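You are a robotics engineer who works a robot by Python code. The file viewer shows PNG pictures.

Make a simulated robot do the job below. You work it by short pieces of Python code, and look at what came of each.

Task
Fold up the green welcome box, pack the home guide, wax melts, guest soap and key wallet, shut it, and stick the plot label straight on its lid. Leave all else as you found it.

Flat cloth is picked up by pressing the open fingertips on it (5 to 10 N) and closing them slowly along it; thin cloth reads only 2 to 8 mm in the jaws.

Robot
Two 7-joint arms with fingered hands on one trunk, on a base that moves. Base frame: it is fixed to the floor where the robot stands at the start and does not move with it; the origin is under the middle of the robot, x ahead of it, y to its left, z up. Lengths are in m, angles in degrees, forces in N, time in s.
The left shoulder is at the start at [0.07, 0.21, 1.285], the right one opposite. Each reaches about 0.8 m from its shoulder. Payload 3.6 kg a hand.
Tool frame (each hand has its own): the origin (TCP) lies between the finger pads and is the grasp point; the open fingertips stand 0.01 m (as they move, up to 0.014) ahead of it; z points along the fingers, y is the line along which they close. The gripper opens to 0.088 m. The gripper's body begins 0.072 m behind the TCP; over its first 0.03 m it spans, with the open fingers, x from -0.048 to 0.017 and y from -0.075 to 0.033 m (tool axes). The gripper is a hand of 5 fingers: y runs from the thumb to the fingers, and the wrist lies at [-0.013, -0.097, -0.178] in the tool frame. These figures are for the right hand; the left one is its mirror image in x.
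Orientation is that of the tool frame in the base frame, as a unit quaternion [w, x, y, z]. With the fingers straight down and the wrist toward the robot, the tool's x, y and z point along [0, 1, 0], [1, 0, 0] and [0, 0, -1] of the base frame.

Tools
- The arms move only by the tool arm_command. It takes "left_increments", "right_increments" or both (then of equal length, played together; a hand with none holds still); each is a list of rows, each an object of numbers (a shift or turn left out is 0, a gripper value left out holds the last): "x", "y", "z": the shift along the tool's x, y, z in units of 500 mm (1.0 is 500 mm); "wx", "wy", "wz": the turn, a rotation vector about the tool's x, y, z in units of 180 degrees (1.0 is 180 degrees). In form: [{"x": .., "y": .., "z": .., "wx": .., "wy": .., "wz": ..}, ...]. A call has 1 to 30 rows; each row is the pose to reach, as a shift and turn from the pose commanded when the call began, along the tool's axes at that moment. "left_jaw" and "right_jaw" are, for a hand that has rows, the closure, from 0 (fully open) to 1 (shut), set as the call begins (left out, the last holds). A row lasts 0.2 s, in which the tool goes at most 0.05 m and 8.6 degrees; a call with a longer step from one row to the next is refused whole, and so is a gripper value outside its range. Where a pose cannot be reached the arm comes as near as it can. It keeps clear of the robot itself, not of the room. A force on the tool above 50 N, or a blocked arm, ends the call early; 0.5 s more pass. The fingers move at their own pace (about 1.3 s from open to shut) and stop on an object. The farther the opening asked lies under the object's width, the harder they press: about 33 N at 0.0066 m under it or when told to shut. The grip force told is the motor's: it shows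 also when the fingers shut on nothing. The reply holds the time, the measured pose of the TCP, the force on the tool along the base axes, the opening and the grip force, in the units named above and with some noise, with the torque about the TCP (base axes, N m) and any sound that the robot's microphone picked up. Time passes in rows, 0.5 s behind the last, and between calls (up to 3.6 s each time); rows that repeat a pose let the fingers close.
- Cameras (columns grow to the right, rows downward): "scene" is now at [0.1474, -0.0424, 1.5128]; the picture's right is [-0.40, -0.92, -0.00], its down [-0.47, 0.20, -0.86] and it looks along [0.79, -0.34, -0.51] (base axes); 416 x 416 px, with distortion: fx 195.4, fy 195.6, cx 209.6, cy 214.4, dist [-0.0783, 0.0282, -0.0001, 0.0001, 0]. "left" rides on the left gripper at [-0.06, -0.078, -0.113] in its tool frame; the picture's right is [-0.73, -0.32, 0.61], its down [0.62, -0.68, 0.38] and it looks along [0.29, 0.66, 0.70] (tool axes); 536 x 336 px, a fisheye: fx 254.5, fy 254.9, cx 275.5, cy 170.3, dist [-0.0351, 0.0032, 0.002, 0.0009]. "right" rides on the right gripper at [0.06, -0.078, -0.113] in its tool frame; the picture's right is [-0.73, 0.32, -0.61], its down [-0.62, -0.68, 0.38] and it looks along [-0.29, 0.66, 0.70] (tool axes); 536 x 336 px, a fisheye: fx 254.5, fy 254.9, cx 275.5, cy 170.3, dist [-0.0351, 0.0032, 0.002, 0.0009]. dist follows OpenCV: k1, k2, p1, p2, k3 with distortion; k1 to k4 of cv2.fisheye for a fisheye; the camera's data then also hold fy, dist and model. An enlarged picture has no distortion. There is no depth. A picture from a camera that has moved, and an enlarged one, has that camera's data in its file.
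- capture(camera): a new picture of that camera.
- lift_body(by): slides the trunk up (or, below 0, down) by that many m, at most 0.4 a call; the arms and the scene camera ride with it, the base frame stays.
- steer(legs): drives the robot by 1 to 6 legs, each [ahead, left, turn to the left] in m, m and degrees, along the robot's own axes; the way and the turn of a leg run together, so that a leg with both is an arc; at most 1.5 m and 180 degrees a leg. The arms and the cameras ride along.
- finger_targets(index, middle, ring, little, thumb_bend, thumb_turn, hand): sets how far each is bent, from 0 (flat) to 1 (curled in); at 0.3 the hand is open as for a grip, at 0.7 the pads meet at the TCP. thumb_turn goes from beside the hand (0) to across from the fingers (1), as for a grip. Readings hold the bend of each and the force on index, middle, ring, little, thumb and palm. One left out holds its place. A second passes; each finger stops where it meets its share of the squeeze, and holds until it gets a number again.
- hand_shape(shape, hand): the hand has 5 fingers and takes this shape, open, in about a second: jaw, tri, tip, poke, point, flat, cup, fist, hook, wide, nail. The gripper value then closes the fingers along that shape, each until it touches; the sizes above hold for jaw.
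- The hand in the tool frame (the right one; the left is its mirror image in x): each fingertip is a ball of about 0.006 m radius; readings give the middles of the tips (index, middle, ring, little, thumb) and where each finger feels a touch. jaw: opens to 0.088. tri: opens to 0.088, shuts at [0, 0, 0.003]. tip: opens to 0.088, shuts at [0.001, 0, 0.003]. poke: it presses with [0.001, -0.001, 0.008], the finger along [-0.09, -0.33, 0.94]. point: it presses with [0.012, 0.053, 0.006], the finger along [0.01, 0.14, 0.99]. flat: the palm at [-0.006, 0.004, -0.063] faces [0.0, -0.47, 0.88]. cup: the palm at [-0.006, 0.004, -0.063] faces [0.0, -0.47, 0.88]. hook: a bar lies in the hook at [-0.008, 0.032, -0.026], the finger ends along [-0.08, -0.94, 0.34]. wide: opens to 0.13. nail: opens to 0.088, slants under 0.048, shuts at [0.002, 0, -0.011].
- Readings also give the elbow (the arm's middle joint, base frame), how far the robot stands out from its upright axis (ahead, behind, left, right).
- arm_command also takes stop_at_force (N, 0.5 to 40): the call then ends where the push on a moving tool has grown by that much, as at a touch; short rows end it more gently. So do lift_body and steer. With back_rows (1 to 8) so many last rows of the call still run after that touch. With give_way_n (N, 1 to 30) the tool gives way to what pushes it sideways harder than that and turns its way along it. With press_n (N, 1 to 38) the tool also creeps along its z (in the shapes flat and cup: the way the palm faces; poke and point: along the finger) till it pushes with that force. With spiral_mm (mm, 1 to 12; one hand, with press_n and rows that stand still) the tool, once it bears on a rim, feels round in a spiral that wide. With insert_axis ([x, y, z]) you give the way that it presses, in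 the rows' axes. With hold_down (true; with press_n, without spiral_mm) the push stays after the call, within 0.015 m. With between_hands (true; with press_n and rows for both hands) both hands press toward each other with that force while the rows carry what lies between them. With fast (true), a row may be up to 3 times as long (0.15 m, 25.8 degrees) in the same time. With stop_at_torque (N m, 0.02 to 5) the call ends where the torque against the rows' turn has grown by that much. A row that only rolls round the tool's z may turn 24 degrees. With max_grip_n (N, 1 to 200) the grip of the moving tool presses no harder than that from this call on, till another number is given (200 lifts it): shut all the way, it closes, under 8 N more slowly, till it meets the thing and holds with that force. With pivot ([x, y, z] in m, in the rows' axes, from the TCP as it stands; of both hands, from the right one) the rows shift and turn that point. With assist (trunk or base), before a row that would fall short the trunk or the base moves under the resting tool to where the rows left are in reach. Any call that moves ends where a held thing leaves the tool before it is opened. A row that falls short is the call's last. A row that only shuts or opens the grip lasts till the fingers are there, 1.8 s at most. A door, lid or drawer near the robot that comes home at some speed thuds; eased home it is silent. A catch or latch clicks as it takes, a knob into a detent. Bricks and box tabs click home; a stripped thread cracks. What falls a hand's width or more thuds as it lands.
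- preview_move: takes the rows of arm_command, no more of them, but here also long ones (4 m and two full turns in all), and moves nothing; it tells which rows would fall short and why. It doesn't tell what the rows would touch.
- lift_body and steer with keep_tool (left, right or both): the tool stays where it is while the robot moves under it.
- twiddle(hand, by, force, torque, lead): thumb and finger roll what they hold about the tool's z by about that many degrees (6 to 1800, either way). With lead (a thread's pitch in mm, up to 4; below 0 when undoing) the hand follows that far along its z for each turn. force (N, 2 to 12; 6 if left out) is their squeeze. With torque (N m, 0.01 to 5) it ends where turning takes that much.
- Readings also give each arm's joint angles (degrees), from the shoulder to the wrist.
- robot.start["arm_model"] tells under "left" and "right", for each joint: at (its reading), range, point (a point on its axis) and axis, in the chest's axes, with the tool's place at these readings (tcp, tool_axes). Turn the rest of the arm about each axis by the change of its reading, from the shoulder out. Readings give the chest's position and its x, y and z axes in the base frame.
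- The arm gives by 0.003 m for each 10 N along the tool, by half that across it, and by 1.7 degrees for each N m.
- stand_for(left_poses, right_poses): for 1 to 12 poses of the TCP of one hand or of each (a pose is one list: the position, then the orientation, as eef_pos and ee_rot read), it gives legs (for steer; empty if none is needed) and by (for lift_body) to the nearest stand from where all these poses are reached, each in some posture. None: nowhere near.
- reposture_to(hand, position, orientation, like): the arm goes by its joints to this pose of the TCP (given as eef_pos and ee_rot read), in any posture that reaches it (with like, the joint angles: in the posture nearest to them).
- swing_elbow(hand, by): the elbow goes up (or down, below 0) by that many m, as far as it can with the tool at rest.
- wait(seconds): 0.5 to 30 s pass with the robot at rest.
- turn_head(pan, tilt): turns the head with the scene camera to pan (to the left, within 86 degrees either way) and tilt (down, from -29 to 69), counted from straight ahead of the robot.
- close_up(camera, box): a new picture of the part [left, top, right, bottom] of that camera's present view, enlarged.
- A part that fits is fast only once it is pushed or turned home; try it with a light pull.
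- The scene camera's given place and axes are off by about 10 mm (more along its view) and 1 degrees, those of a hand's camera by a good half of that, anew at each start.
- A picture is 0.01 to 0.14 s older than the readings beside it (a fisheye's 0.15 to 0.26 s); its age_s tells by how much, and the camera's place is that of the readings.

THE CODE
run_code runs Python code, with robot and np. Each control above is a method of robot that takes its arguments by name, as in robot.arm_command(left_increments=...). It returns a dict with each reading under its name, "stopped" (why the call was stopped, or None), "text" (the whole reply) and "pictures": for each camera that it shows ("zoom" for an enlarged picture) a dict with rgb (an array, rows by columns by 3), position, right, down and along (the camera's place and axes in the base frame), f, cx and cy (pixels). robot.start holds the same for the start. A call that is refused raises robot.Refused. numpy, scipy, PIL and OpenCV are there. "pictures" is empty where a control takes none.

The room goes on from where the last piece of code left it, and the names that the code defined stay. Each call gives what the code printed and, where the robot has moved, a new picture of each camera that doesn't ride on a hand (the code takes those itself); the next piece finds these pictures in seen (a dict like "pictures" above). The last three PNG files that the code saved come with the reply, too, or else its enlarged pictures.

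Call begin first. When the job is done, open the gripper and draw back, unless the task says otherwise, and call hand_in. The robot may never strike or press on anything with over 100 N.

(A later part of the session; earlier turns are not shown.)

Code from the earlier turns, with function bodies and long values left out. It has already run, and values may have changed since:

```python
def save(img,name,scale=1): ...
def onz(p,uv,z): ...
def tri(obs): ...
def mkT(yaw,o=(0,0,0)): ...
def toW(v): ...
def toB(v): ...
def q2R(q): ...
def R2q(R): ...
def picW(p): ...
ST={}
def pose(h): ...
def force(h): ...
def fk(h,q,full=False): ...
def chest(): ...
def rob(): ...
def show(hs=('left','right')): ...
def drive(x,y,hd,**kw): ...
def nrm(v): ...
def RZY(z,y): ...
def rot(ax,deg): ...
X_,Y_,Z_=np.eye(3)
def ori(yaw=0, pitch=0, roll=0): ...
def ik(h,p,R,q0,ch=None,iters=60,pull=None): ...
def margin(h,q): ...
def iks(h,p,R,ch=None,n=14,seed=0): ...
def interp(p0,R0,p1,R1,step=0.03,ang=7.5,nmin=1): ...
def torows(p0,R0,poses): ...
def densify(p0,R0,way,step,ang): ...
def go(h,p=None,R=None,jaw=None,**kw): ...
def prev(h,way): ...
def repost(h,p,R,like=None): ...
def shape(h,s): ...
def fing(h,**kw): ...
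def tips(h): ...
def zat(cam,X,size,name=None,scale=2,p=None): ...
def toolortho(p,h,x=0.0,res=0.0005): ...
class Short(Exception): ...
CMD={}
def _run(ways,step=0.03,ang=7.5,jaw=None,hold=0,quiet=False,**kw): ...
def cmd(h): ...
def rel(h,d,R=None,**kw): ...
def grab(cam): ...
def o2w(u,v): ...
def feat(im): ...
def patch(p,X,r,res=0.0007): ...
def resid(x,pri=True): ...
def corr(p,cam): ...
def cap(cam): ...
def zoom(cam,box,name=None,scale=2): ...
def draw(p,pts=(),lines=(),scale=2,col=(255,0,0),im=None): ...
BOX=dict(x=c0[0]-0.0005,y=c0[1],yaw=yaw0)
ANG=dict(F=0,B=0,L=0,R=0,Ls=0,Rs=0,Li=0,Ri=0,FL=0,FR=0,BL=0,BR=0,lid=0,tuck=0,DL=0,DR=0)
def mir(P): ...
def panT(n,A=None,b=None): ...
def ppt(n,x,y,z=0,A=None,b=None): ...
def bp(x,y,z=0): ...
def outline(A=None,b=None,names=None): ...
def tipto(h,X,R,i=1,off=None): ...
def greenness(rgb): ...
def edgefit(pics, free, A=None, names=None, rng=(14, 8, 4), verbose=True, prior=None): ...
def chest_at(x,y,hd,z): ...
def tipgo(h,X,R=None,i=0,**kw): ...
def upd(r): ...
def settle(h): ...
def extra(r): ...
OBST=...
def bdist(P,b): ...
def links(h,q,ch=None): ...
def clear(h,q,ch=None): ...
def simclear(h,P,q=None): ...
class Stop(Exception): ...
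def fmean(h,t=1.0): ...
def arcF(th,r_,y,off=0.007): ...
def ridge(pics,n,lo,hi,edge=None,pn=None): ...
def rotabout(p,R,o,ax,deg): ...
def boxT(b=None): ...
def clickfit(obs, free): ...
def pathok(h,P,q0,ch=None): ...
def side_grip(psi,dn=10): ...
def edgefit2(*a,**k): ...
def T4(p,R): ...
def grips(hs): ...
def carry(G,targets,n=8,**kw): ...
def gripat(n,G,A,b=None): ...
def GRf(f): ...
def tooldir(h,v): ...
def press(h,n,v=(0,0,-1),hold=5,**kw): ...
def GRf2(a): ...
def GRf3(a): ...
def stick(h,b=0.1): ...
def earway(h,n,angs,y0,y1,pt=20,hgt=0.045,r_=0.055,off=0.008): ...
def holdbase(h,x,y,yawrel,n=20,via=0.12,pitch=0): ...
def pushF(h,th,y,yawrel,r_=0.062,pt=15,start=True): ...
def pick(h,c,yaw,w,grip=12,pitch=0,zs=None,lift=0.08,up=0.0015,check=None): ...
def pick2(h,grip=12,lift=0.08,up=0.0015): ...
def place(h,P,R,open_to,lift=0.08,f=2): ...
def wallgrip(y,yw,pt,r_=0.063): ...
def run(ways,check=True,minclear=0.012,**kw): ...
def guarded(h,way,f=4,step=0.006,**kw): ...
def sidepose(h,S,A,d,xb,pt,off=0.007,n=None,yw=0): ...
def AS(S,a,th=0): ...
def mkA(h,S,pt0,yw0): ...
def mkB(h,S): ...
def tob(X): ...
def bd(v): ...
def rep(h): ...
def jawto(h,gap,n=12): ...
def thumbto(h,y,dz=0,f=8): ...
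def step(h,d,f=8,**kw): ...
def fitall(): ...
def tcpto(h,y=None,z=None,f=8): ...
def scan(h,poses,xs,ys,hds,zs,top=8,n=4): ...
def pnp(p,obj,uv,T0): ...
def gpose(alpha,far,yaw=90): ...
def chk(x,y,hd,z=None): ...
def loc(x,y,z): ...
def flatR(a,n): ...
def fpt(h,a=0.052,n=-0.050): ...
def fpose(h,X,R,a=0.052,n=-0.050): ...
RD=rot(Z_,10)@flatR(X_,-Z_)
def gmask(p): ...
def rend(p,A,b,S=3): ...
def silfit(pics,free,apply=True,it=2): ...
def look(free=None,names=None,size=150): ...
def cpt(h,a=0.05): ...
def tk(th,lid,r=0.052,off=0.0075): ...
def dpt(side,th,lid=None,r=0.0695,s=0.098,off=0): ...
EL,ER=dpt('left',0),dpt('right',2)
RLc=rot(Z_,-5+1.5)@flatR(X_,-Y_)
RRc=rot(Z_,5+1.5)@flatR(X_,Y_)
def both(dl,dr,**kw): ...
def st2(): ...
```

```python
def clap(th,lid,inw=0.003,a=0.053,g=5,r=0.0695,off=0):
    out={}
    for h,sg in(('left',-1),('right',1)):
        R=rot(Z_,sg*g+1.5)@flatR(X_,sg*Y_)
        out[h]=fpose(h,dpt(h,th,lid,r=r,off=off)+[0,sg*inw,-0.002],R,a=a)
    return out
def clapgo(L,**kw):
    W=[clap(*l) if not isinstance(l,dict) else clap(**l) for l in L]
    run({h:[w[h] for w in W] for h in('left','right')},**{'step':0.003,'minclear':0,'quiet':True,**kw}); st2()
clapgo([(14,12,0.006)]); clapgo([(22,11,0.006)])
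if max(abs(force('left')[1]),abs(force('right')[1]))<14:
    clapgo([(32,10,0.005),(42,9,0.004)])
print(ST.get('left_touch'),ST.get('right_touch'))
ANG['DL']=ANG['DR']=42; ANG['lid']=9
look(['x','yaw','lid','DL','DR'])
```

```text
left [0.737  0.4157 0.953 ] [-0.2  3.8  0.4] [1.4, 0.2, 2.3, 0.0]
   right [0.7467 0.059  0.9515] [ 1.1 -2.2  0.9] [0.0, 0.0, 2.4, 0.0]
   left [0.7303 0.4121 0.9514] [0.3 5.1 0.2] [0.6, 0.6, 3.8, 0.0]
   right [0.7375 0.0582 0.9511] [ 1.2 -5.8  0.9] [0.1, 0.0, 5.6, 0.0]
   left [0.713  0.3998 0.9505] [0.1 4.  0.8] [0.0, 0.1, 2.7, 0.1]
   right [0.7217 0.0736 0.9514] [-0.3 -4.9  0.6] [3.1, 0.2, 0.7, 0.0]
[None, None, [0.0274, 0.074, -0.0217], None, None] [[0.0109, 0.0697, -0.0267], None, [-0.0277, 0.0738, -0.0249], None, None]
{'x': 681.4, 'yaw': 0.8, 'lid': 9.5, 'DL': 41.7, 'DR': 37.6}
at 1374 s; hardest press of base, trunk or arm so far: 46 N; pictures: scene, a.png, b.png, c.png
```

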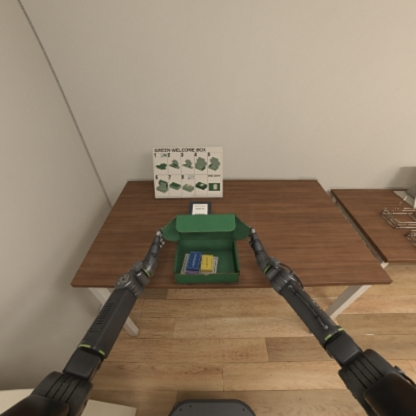

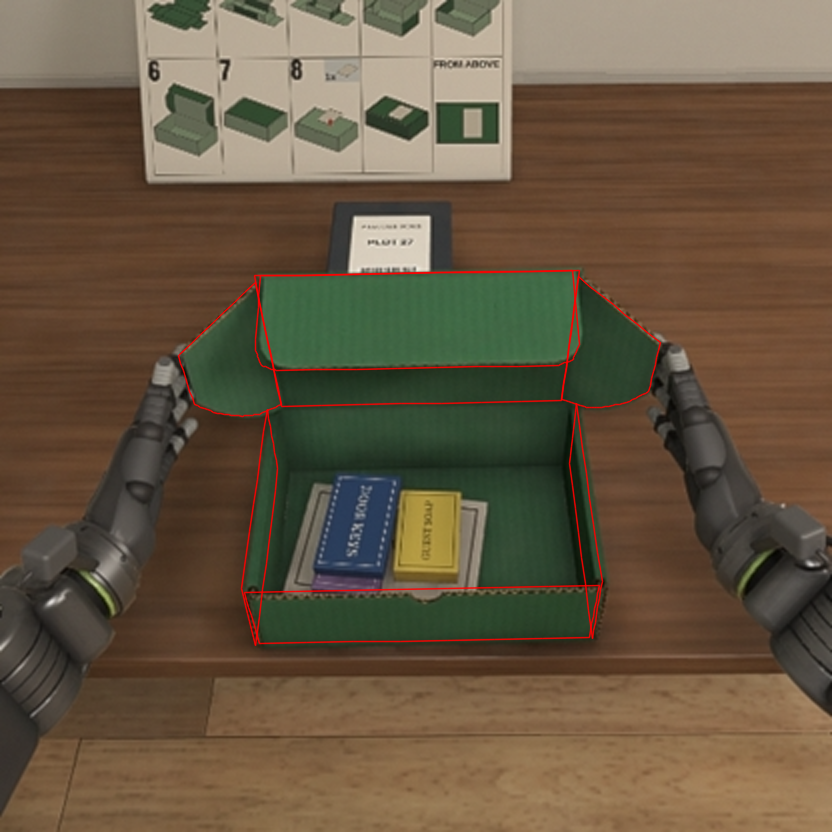

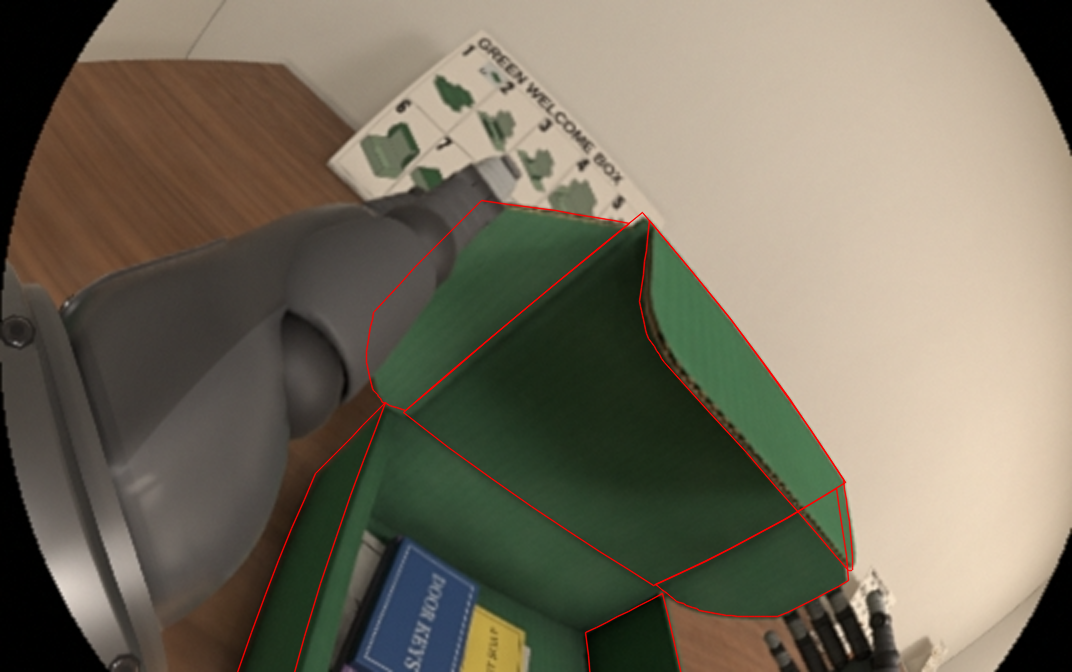

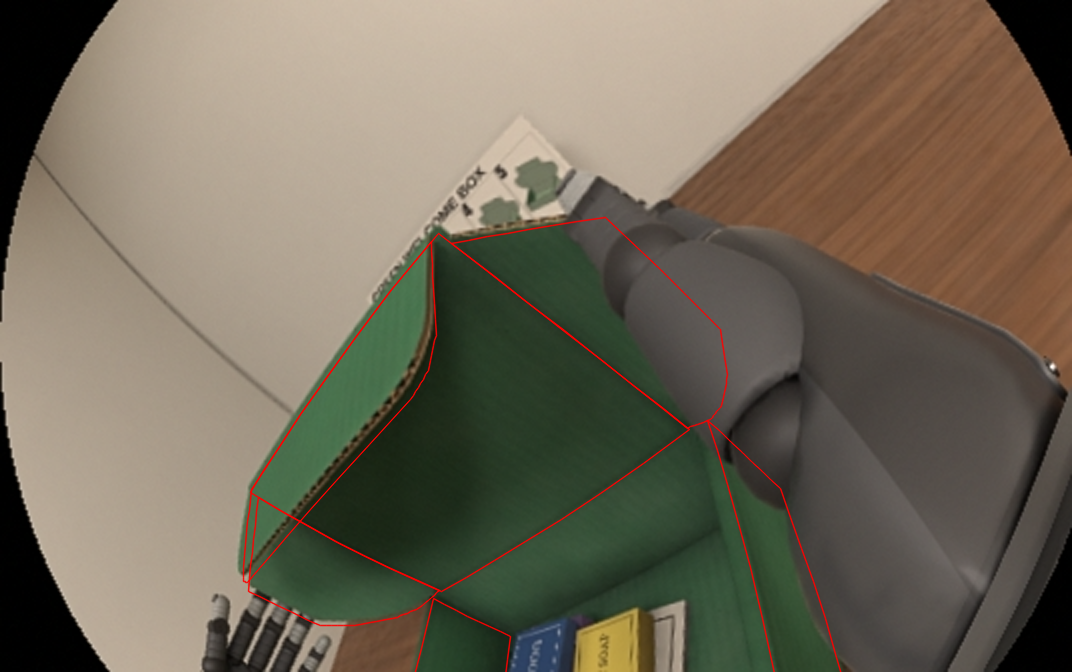

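```python
BOX['y']=0.235
clapgo([(52,7,0.003),(65,6,0.003),(78,6,0.003)])
def clap2(thl,thr,lid,inw=0.003,g=3,r=0.052):
    out={}
    for h,sg,th in(('left',-1,thl),('right',1,thr)):
        R=rot(Z_,sg*g+1.0)@flatR(X_,sg*Y_)
        out[h]=fpose(h,dpt(h,th,lid,r=r,off=0.0075)+[0,sg*inw,-0.002],R,a=0.0706,n=-0.056)
    return out
def clapgo2(L,**kw):
    W=[clap2(*l) for l in L]
    run({h:[w[h] for w in W] for h in('left','right')},**{'step':0.003,'minclear':0,'quiet':True,**kw}); st2()
clapgo2([(92,92,6),(105,105,6)])
print(ST.get('left_touch'),ST.get('right_touch'))
ANG['DL']=ANG['DR']=103; ANG['lid']=7
look(['x','y','yaw','lid','DL','DR'])
```

```text
left [0.6927 0.3611 0.9543] [0.7 1.2 0.4] [0.7, 0.0, 1.0, 0.0]
   right [0.6942 0.1065 0.9519] [-0.7 -2.4 -1. ] [1.0, 0.2, 0.9, 0.1]
   left [0.6901 0.3358 0.9506] [-0.9  1.9  0. ] [0.8, 1.2, 0.1, 0.0]
   right [0.6922 0.1321 0.9535] [ 0.3 -1.1 -1. ] [0.1, 2.0, 0.1, 0.0]
[[-0.0091, 0.0788, -0.0153], [0.0091, 0.0893, -0.0132], None, None, None] [None, [-0.009, 0.0907, -0.0144], None, None, None]
{'x': 676.7, 'y': 232.8, 'yaw': 1.1, 'lid': 7.4, 'DL': 110.4, 'DR': 108.9}
at 1380 s; hardest press of base, trunk or arm so far: 46 N; pictures: scene, a.png, b.png, c.png
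```

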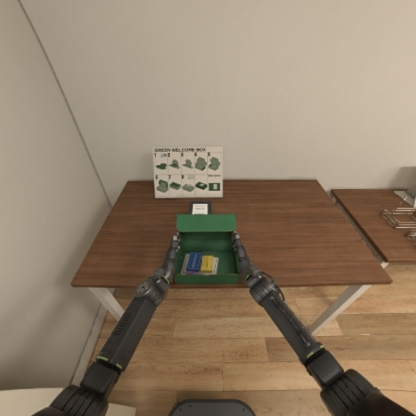

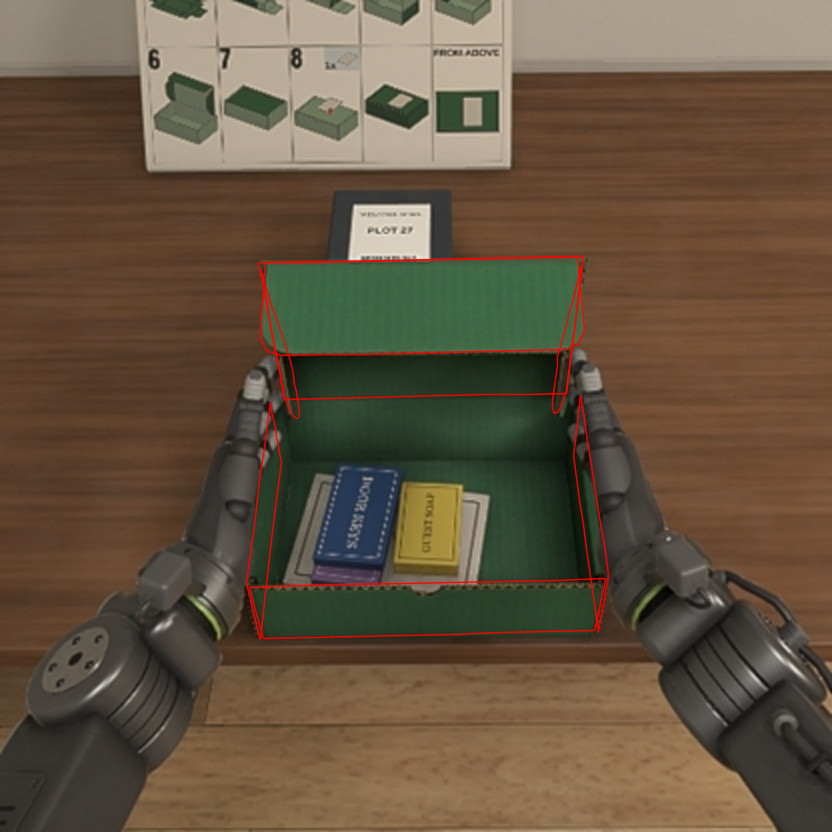

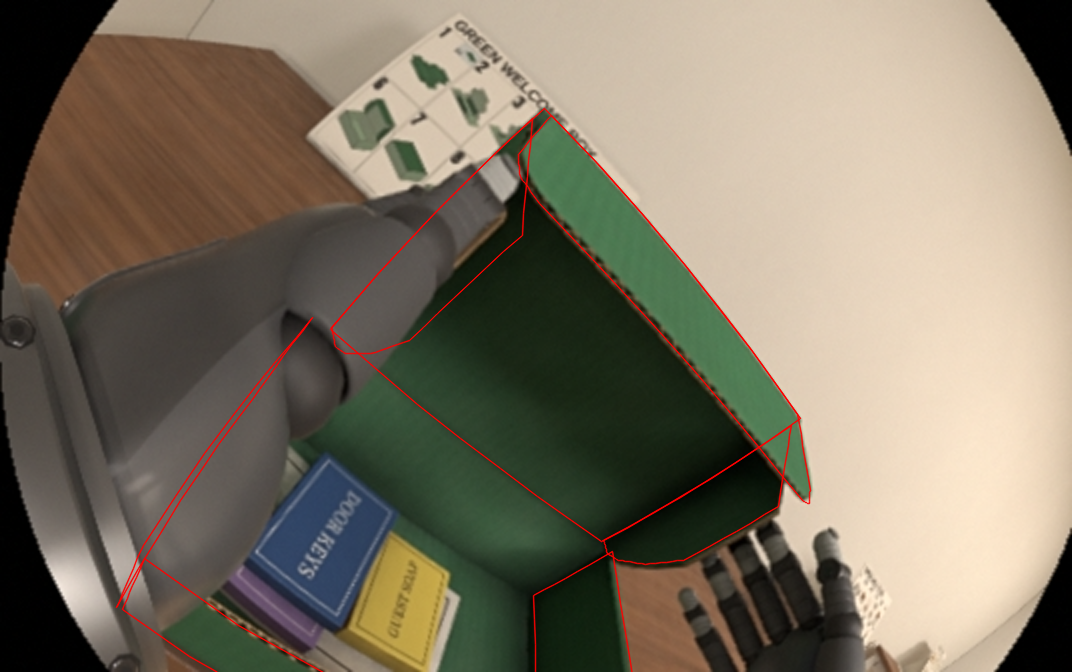

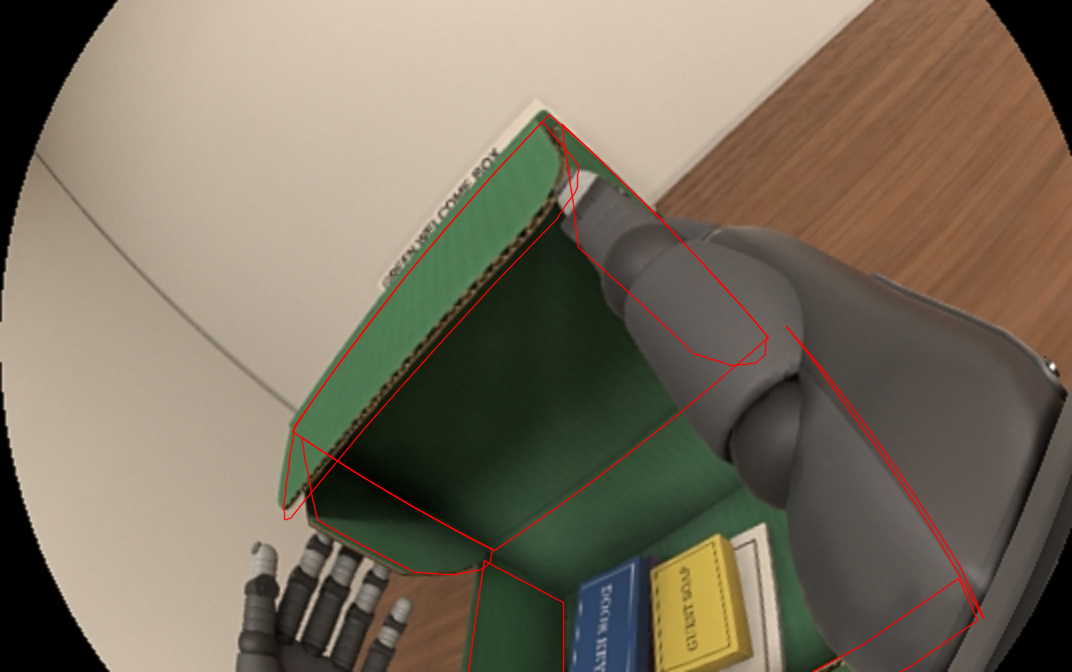

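```python
both([0.003,-0.010,0],[0.003,0.010,0]); both([0.0045,-0.010,0],[0.0045,0.010,0],hold=2); st2()
print(ST.get('left_touch'),ST.get('right_touch'))
ANG['DL']=ANG['DR']=128
z=zat('scene',bp(0.02,0,0.13),150); save(draw(z,lines=outline(ANG,BOX,['lid','DL','DR','F'])),'d.png')
both([-0.008,0.03,0],[-0.008,-0.03,0],step=0.005); both([-0.02,0.04,0],[-0.02,-0.04,0],step=0.008,hold=3)
ANG['DL']=ANG['DR']=95
look(['x','y','yaw','lid','tuck','DL','DR'])
```

```text
left [0.6955 0.3153 0.9528] [-0.5  2.4 -0.2] [0.1, 2.0, 0.0, 0.0]
   right [0.6995 0.1529 0.9534] [-0.4 -1.4  0.7] [0.0, 2.2, 0.1, 0.0]
[None, [0.0088, 0.0901, -0.0112], None, None, None] [None, [-0.0087, 0.0901, -0.0116], None, None, None]
{'x': 678.0, 'y': 232.9, 'yaw': 0.2, 'lid': 5.6, 'tuck': 109.6, 'DL': 96.0, 'DR': 97.4}
at 1388 s; hardest press of base, trunk or arm so far: 46 N; pictures: scene, a.png, b.png, c.png
```

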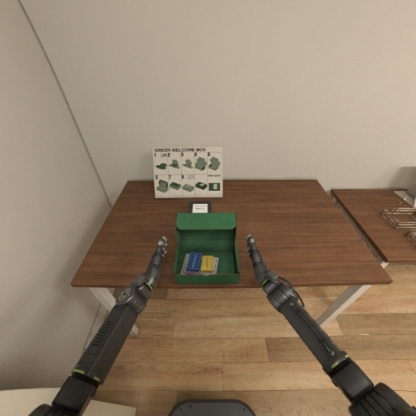

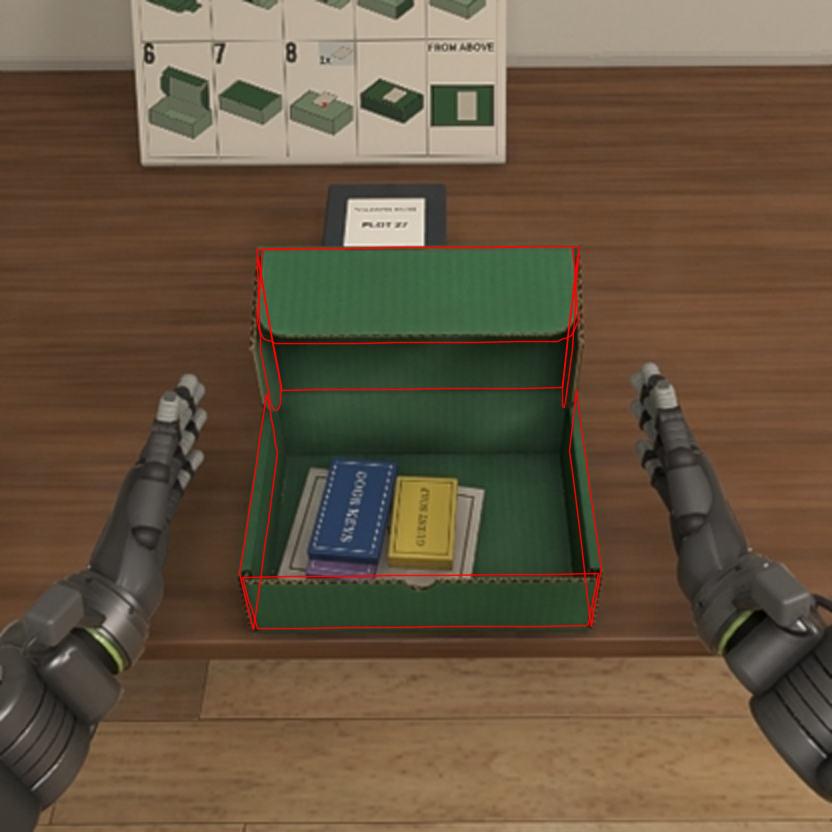

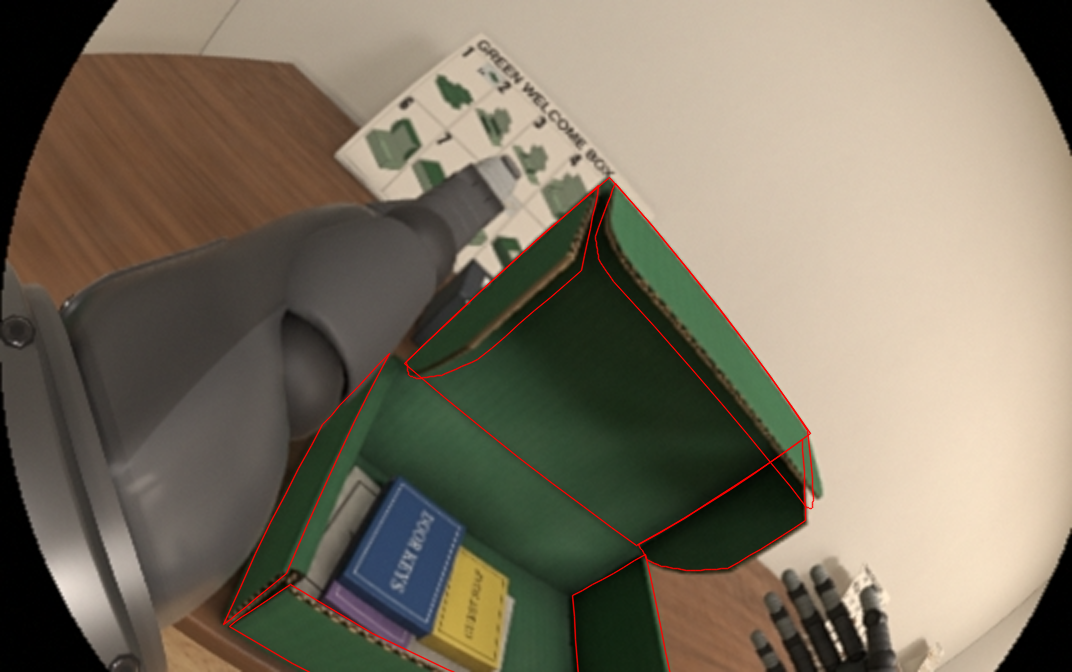

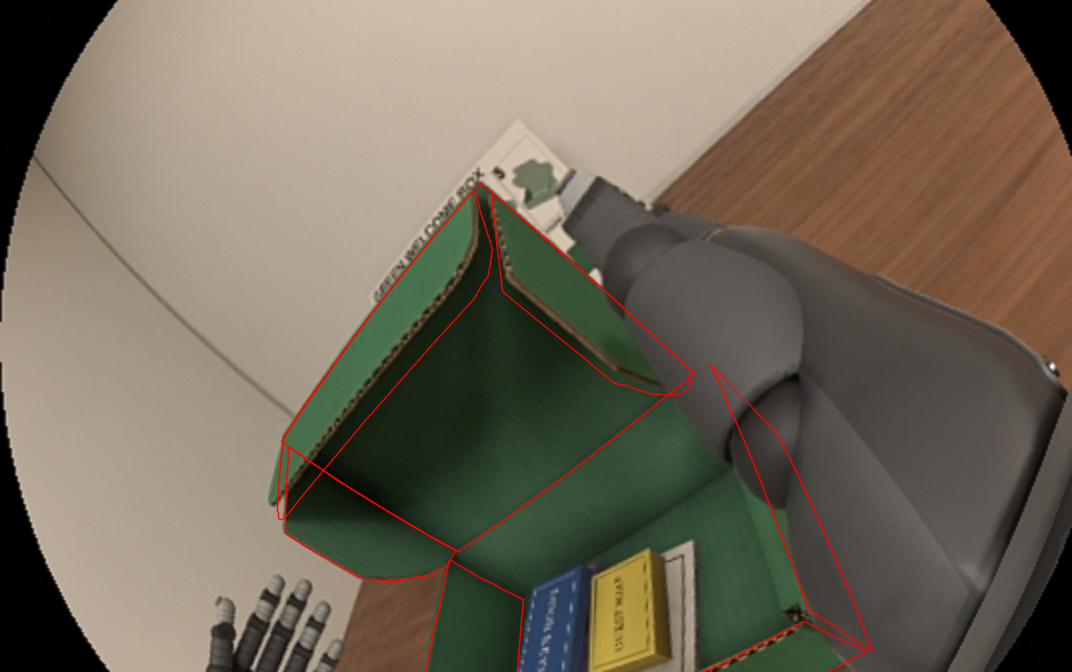

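```python
z=zat('scene',bp(0.02,0,0.13),150); pl=cap('left'); pr=cap('right')
def U(u,v): return (u/2-0.25,v/2-0.25)
clickfit([(pl,'DL',(0.289,0.184),U(572,256)),(pl,'DL',(0.23,0.184),U(472,345)),(pr,'DR',(0.289,-0.184),U(509,277)),(pr,'DR',(0.23,-0.184),U(617,368)),
          (pl,'lid',(0.319,0.1145),U(609,180)),(pr,'lid',(0.319,-0.1145),U(481,183)),(pl,'lid',(0.319,-0.1145),U(808,433)),(pr,'lid',(0.319,0.1145),U(282,440)),
          (pl,'DR',(0.289,-0.184),U(807,523)),(pr,'DL',(0.289,0.184),U(284,532)),
          (pl,'tuck',(0.391,0.095),U(624,252)),(pr,'tuck',(0.391,-0.095),U(460,270)),
          (pl,'F',(-0.16,0.1235),U(288,580)),(pr,'F',(-0.16,-0.1235),U(803,618))],['x','y','yaw','lid','tuck','DL','DR'])
L=outline(ANG,BOX,['F','L','R','lid','tuck','DL','DR'])
save(draw(z,lines=L),'a.png'); save(draw(pl,lines=L),'b.png'); save(draw(pr,lines=L),'c.png')
```

```text
{'x': 679.8, 'y': 233.0, 'yaw': 0.0, 'lid': 4.3, 'tuck': 102.4, 'DL': 91.5, 'DR': 93.3} [ 1.1 -0.9 -0.4  0.1 -0.1 -0.8  0.6  0.3 -0.7 -2.4  0.2 -1.6 -0.6 -1.9  0.8 -2.2  0.1 -2.6 -0.8 -1.3  3.5  5.3 -3.7  5.1  1.5 -0.5 -0.6 -0.1]
at 1388 s; hardest press of base, trunk or arm so far: 46 N; pictures: a.png, b.png, c.png
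```

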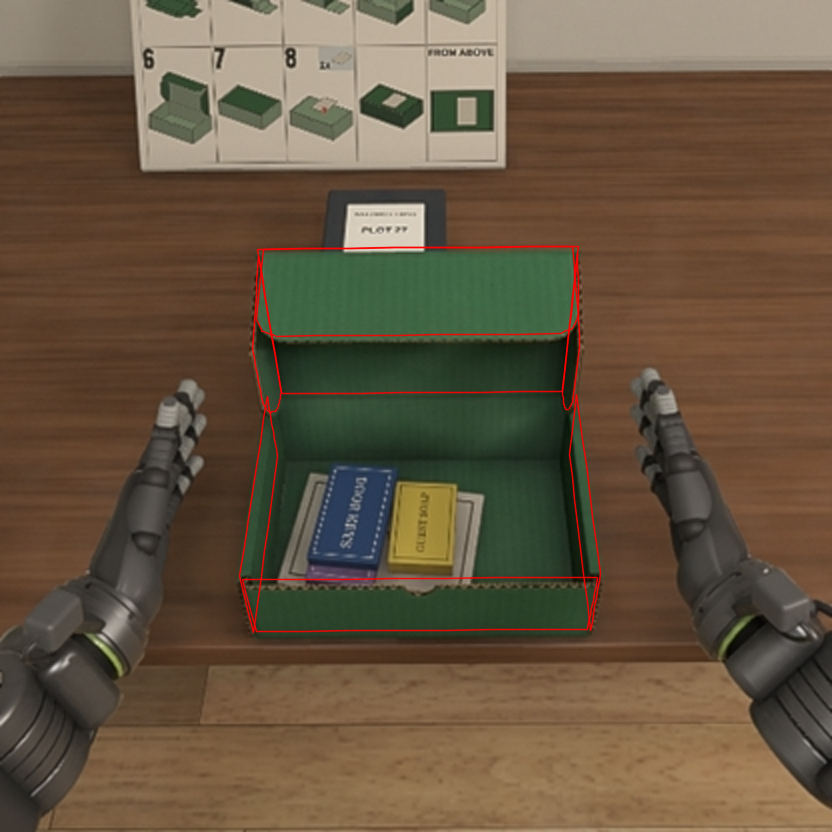

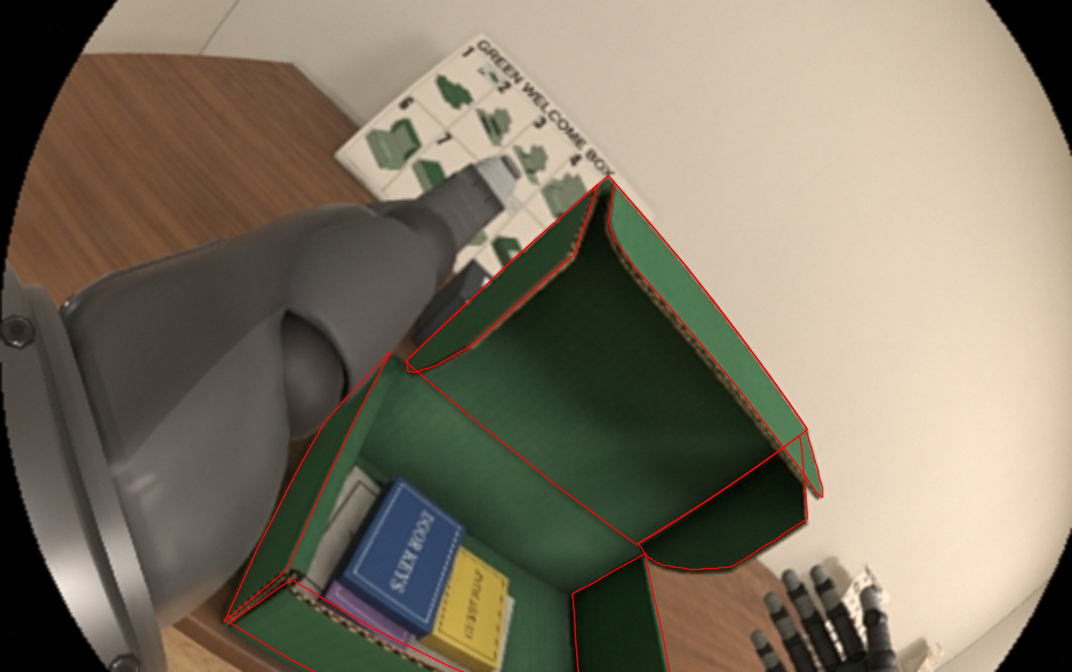

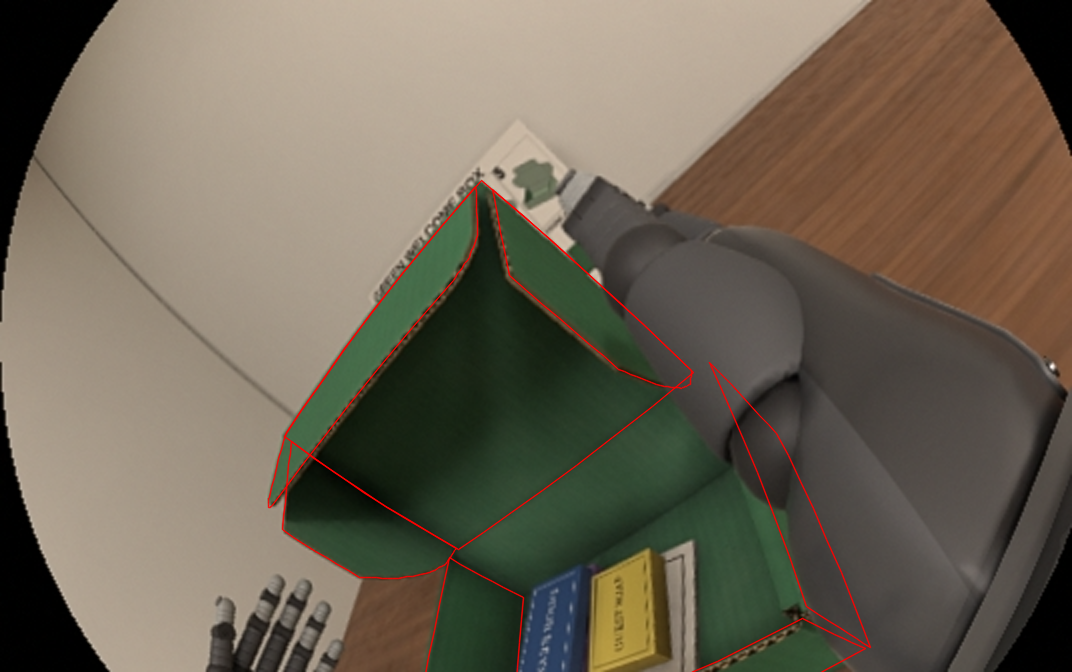

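```python
RL,RR=pose('left')[1],pose('right')[1]
def tgt(xl,yl,xr,yr): return {'left':fpose('left',[xl,yl,0.953],RL,a=0.053),'right':fpose('right',[xr,yr,0.953],RR,a=0.053)}
W=[tgt(0.690,0.355,0.692,0.111),tgt(0.691,0.335,0.693,0.131),tgt(0.694,0.322,0.697,0.145),tgt(0.6985,0.3105,0.701,0.1555)]
run({h:[w[h] for w in W] for h in('left','right')},step=0.003,minclear=0,quiet=True,hold=3); st2()
both([-0.008,0.03,0],[-0.008,-0.03,0],step=0.005); both([-0.02,0.045,0],[-0.02,-0.043,0],step=0.008,hold=3)
ANG['DL']=ANG['DR']=95
look()
```

```text
left [0.6984 0.3102 0.9546] [-0.1  1.1  1.2] [0.0, 1.4, 0.0, 0.1]
   right [0.6989 0.1534 0.9534] [-0.3 -1.3  1.1] [0.1, 1.4, 0.1, 0.1]
at 1401 s; hardest press of base, trunk or arm so far: 46 N; pictures: scene, a.png, b.png, c.png
```

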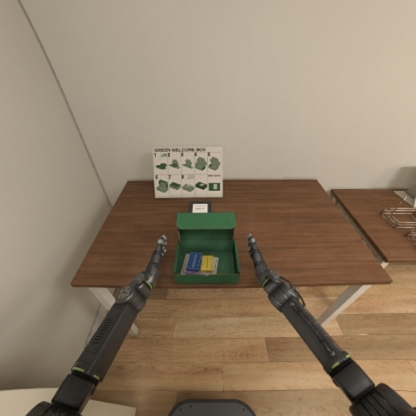

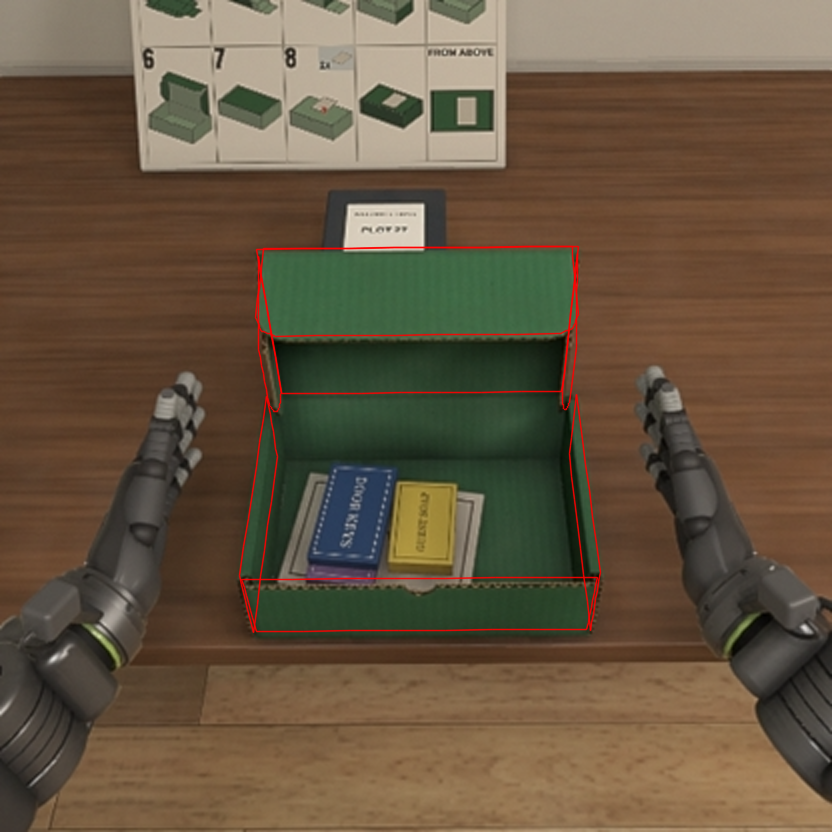

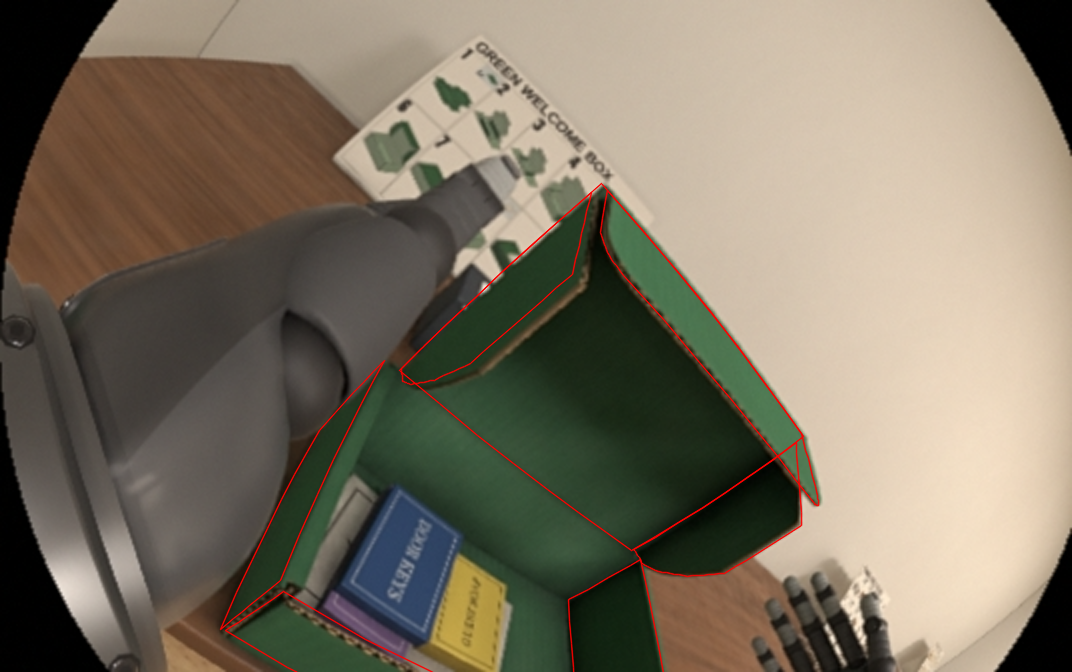

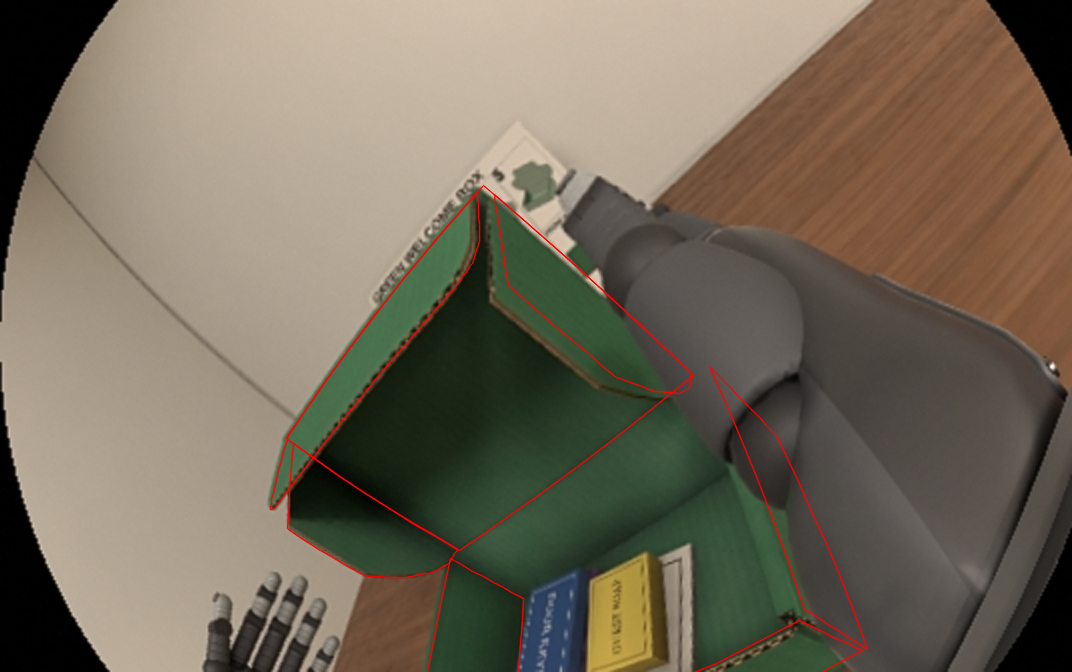

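```python
ANG['DL']=99; ANG['DR']=100; BOX['x']=0.679
OBST['lid']=([0.68,0.115,0.86],[0.775,0.35,1.02])
h='right'
RD=rot(Z_,10)@flatR(X_,-Z_)
K=ppt('lid',0.319,0,0); print(K)
run({'left':[fpose('left',[0.64,0.45,0.89],rot(Z_,-15)@flatR(X_,-Y_))]},step=0.015)
run({h:[fpose(h,[0.66,0.04,1.02],RRc),fpose(h,[0.68,0.10,1.08],flatR(X_,[0,0.7,-0.7])),fpose(h,K+[0,0,0.05],RD,a=0.053)]},step=0.02,minclear=0.003)
OBST.pop('lid'); OB_box=OBST.pop('box')
run({h:[fpose(h,K+[0,0,0.012],RD,a=0.053)]},step=0.008)
rel(h,[0,0,-0.02],step=0.002,stop_at_force=1.5); print(ST.get('right_touch'),cpt(h,0.053))
rel(h,[-0.05,0,-0.006],step=0.003,press_n=3,insert_axis=tooldir(h,(0,0,-1)),hold=1); print(ST.get('right_touch'),cpt(h,0.053))
ANG['lid']=23
look(['x','lid'])
```

```text
[0.7603 0.2331 1.0193]
left at [0.5761 0.4145 0.8977] err [-0.8 -0.6 -1.3] ang 0.4 F [-0.2  0.4  0.4] gap 0.0002 q [7, 22, -9, 62, 138, -47, -32] ff [0.0, 0.1, 0.1, 0.0, 0.0, 0.1] 
right at [0.7053 0.2315 1.0176] err [-1.3 -1.2 -1.8] ang 0.5 F [ 0.3 -0.1 -0.7] gap 0.0806 q [61, 18, -80, 82, 0, -55, 76] ff [0.0, 0.1, 0.0, 0.0, 0.0, 0.0] 
right at [0.7068 0.2329 0.9803] err [ 0.2  0.2 -1.1] ang 0.3 F [-0.7  0.6 -0.3] gap 0.0806 q [58, 16, -82, 77, -4, -51, 80] ff [0.0, 0.0, 0.1, 0.0, 0.0, 0.0] 
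  > ["stopped in row 10 (right hand): the force on the tool changed by as much as was asked; the commanded pose now lies on the row's line, as far along as the tool got"]
right at [0.7071 0.2332 0.9662] err [0.4 0.3 5.9] ang 0.1 F [ 0.7 -0.2  2. ] gap 0.0806 q [57, 15, -82, 75, -6, -50, 81] ff [0.4, 0.0, 0.0, 0.6, 0.0, 0.0] STOP
[[0.0097, 0.0741, -0.0208], None, None, [-0.046, 0.0619, -0.0269], None] [0.7606 0.2336 1.0165]
right at [0.6566 0.2343 0.9597] err [-0.5  1.  -0.5] ang 0.1 F [0.8 0.9 1.5] gap 0.0806 q [52, 19, -82, 87, -10, -58, 82] ff [0.4, 0.3, 0.8, 0.0, 0.0, 0.0] 
[[0.0098, 0.0811, -0.0154], [-0.008, 0.083, -0.0162], [-0.0281, 0.0804, -0.0181], None, None] [0.71   0.2347 1.0101]
{'x': 680.3, 'lid': 18.3}
at 1416 s; hardest press of base, trunk or arm so far: 46 N; pictures: scene, a.png, b.png, c.png
```

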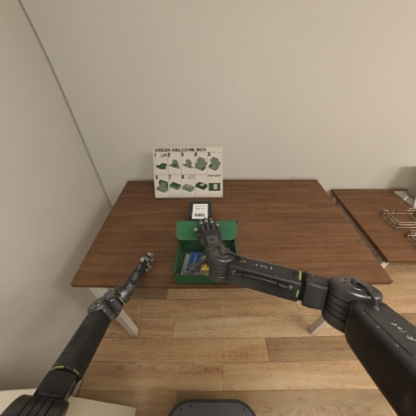

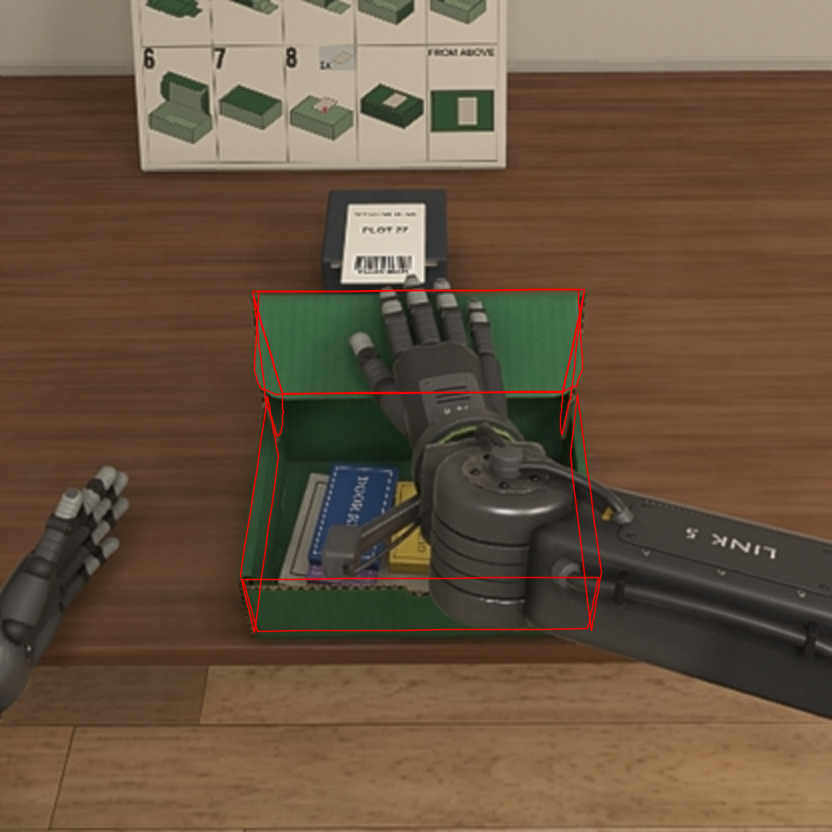

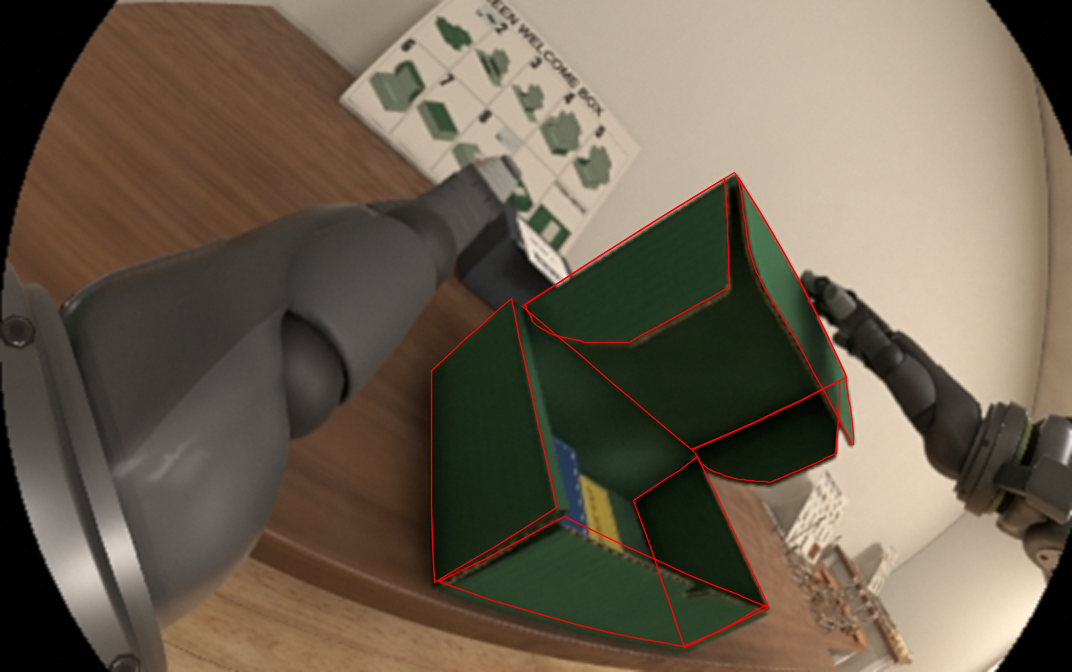

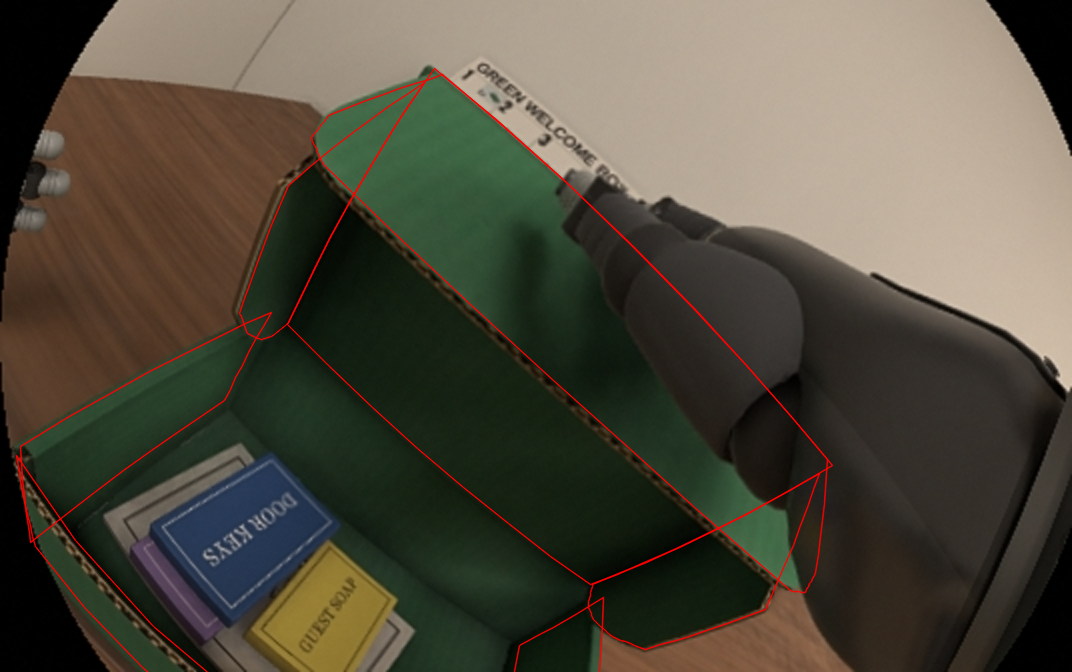

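```python
h='right'
BOX['x']=0.679
def kp(l):
    A=dict(ANG); A['lid']=l; return ppt('lid',0.319,0,-0.0015,A)
RD2=rot(Y_,6)@RD
way=[fpose(h,kp(l)+[0,0,-0.004],R_,a=a) for l,a,R_ in[(22,0.060,rot(Y_,3)@RD),(28,0.055,RD2),(36,0.05,RD2),(44,0.047,RD2),(52,0.045,RD2),(59,0.043,RD2)]]
guarded(h,way,f=10,step=0.003,minclear=0); print(ST.get('right_touch'),cpt(h,0.045))
ANG['lid']=58
look(['x','lid','B'])
```

```text
> ["stopped in row 17 (right hand): the force on the tool changed by as much as was asked; the commanded pose now lies on the row's line, as far along as the tool got"]
right at [0.6225 0.2334 0.9544] err [39.1 -1.  53.4] ang 2.2 F [-0.4 -0.1  5.5] gap 0.0806 q [50, 21, -81, 94, -7, -62, 80] ff [1.7, 0.6, 2.9, 0.1, 0.0, 0.0] STOP
[[0.0094, 0.0799, -0.0147], [-0.008, 0.0799, -0.0167], [-0.0271, 0.0768, -0.0172], None, None]
Traceback (most recent call last):
  File "code185", line 7, in <module>
    guarded(h,way,f=10,step=0.003,minclear=0); print(ST.get('right_touch'),cpt(h,0.045))
    ~~~~~~~^^^^^^^^^^^^^^^^^^^^^^^^^^^^^^^^^^
  File "code76", line 4, in guarded
    if r['stopped']: print(ST.get(h+'_touch')); raise Stop('guard')
                                                ^^^^^^^^^^^^^^^^^^^
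Stop: guard
at 1420 s; hardest press of base, trunk or arm so far: 46 N; pictures: scene
```

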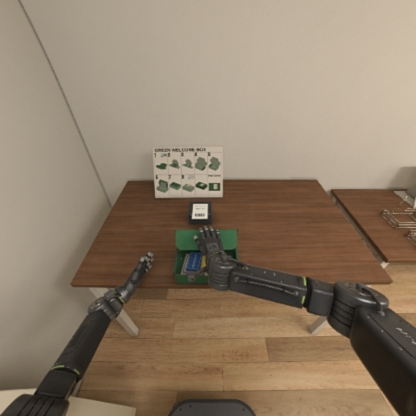

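```python
ANG['lid']=31
look(['x','lid','B'])
zl=zat('left',bp(0.075,0.118,0.085),60,'d.png'); zr=zat('left',bp(0.075,-0.118,0.085),60,'e.png'); z3=zat('right',bp(0.075,0.118,0.085),70,'f.png')
print(force('right'),cpt('right',0.06))
```

```text
{'x': 679.4, 'lid': 33.6, 'B': 85.2}
[-0.4329 -0.1122  5.5   ] [0.6863 0.2349 1.0003]
at 1420 s; hardest press of base, trunk or arm so far: 46 N; pictures: d.png, e.png, f.png
```

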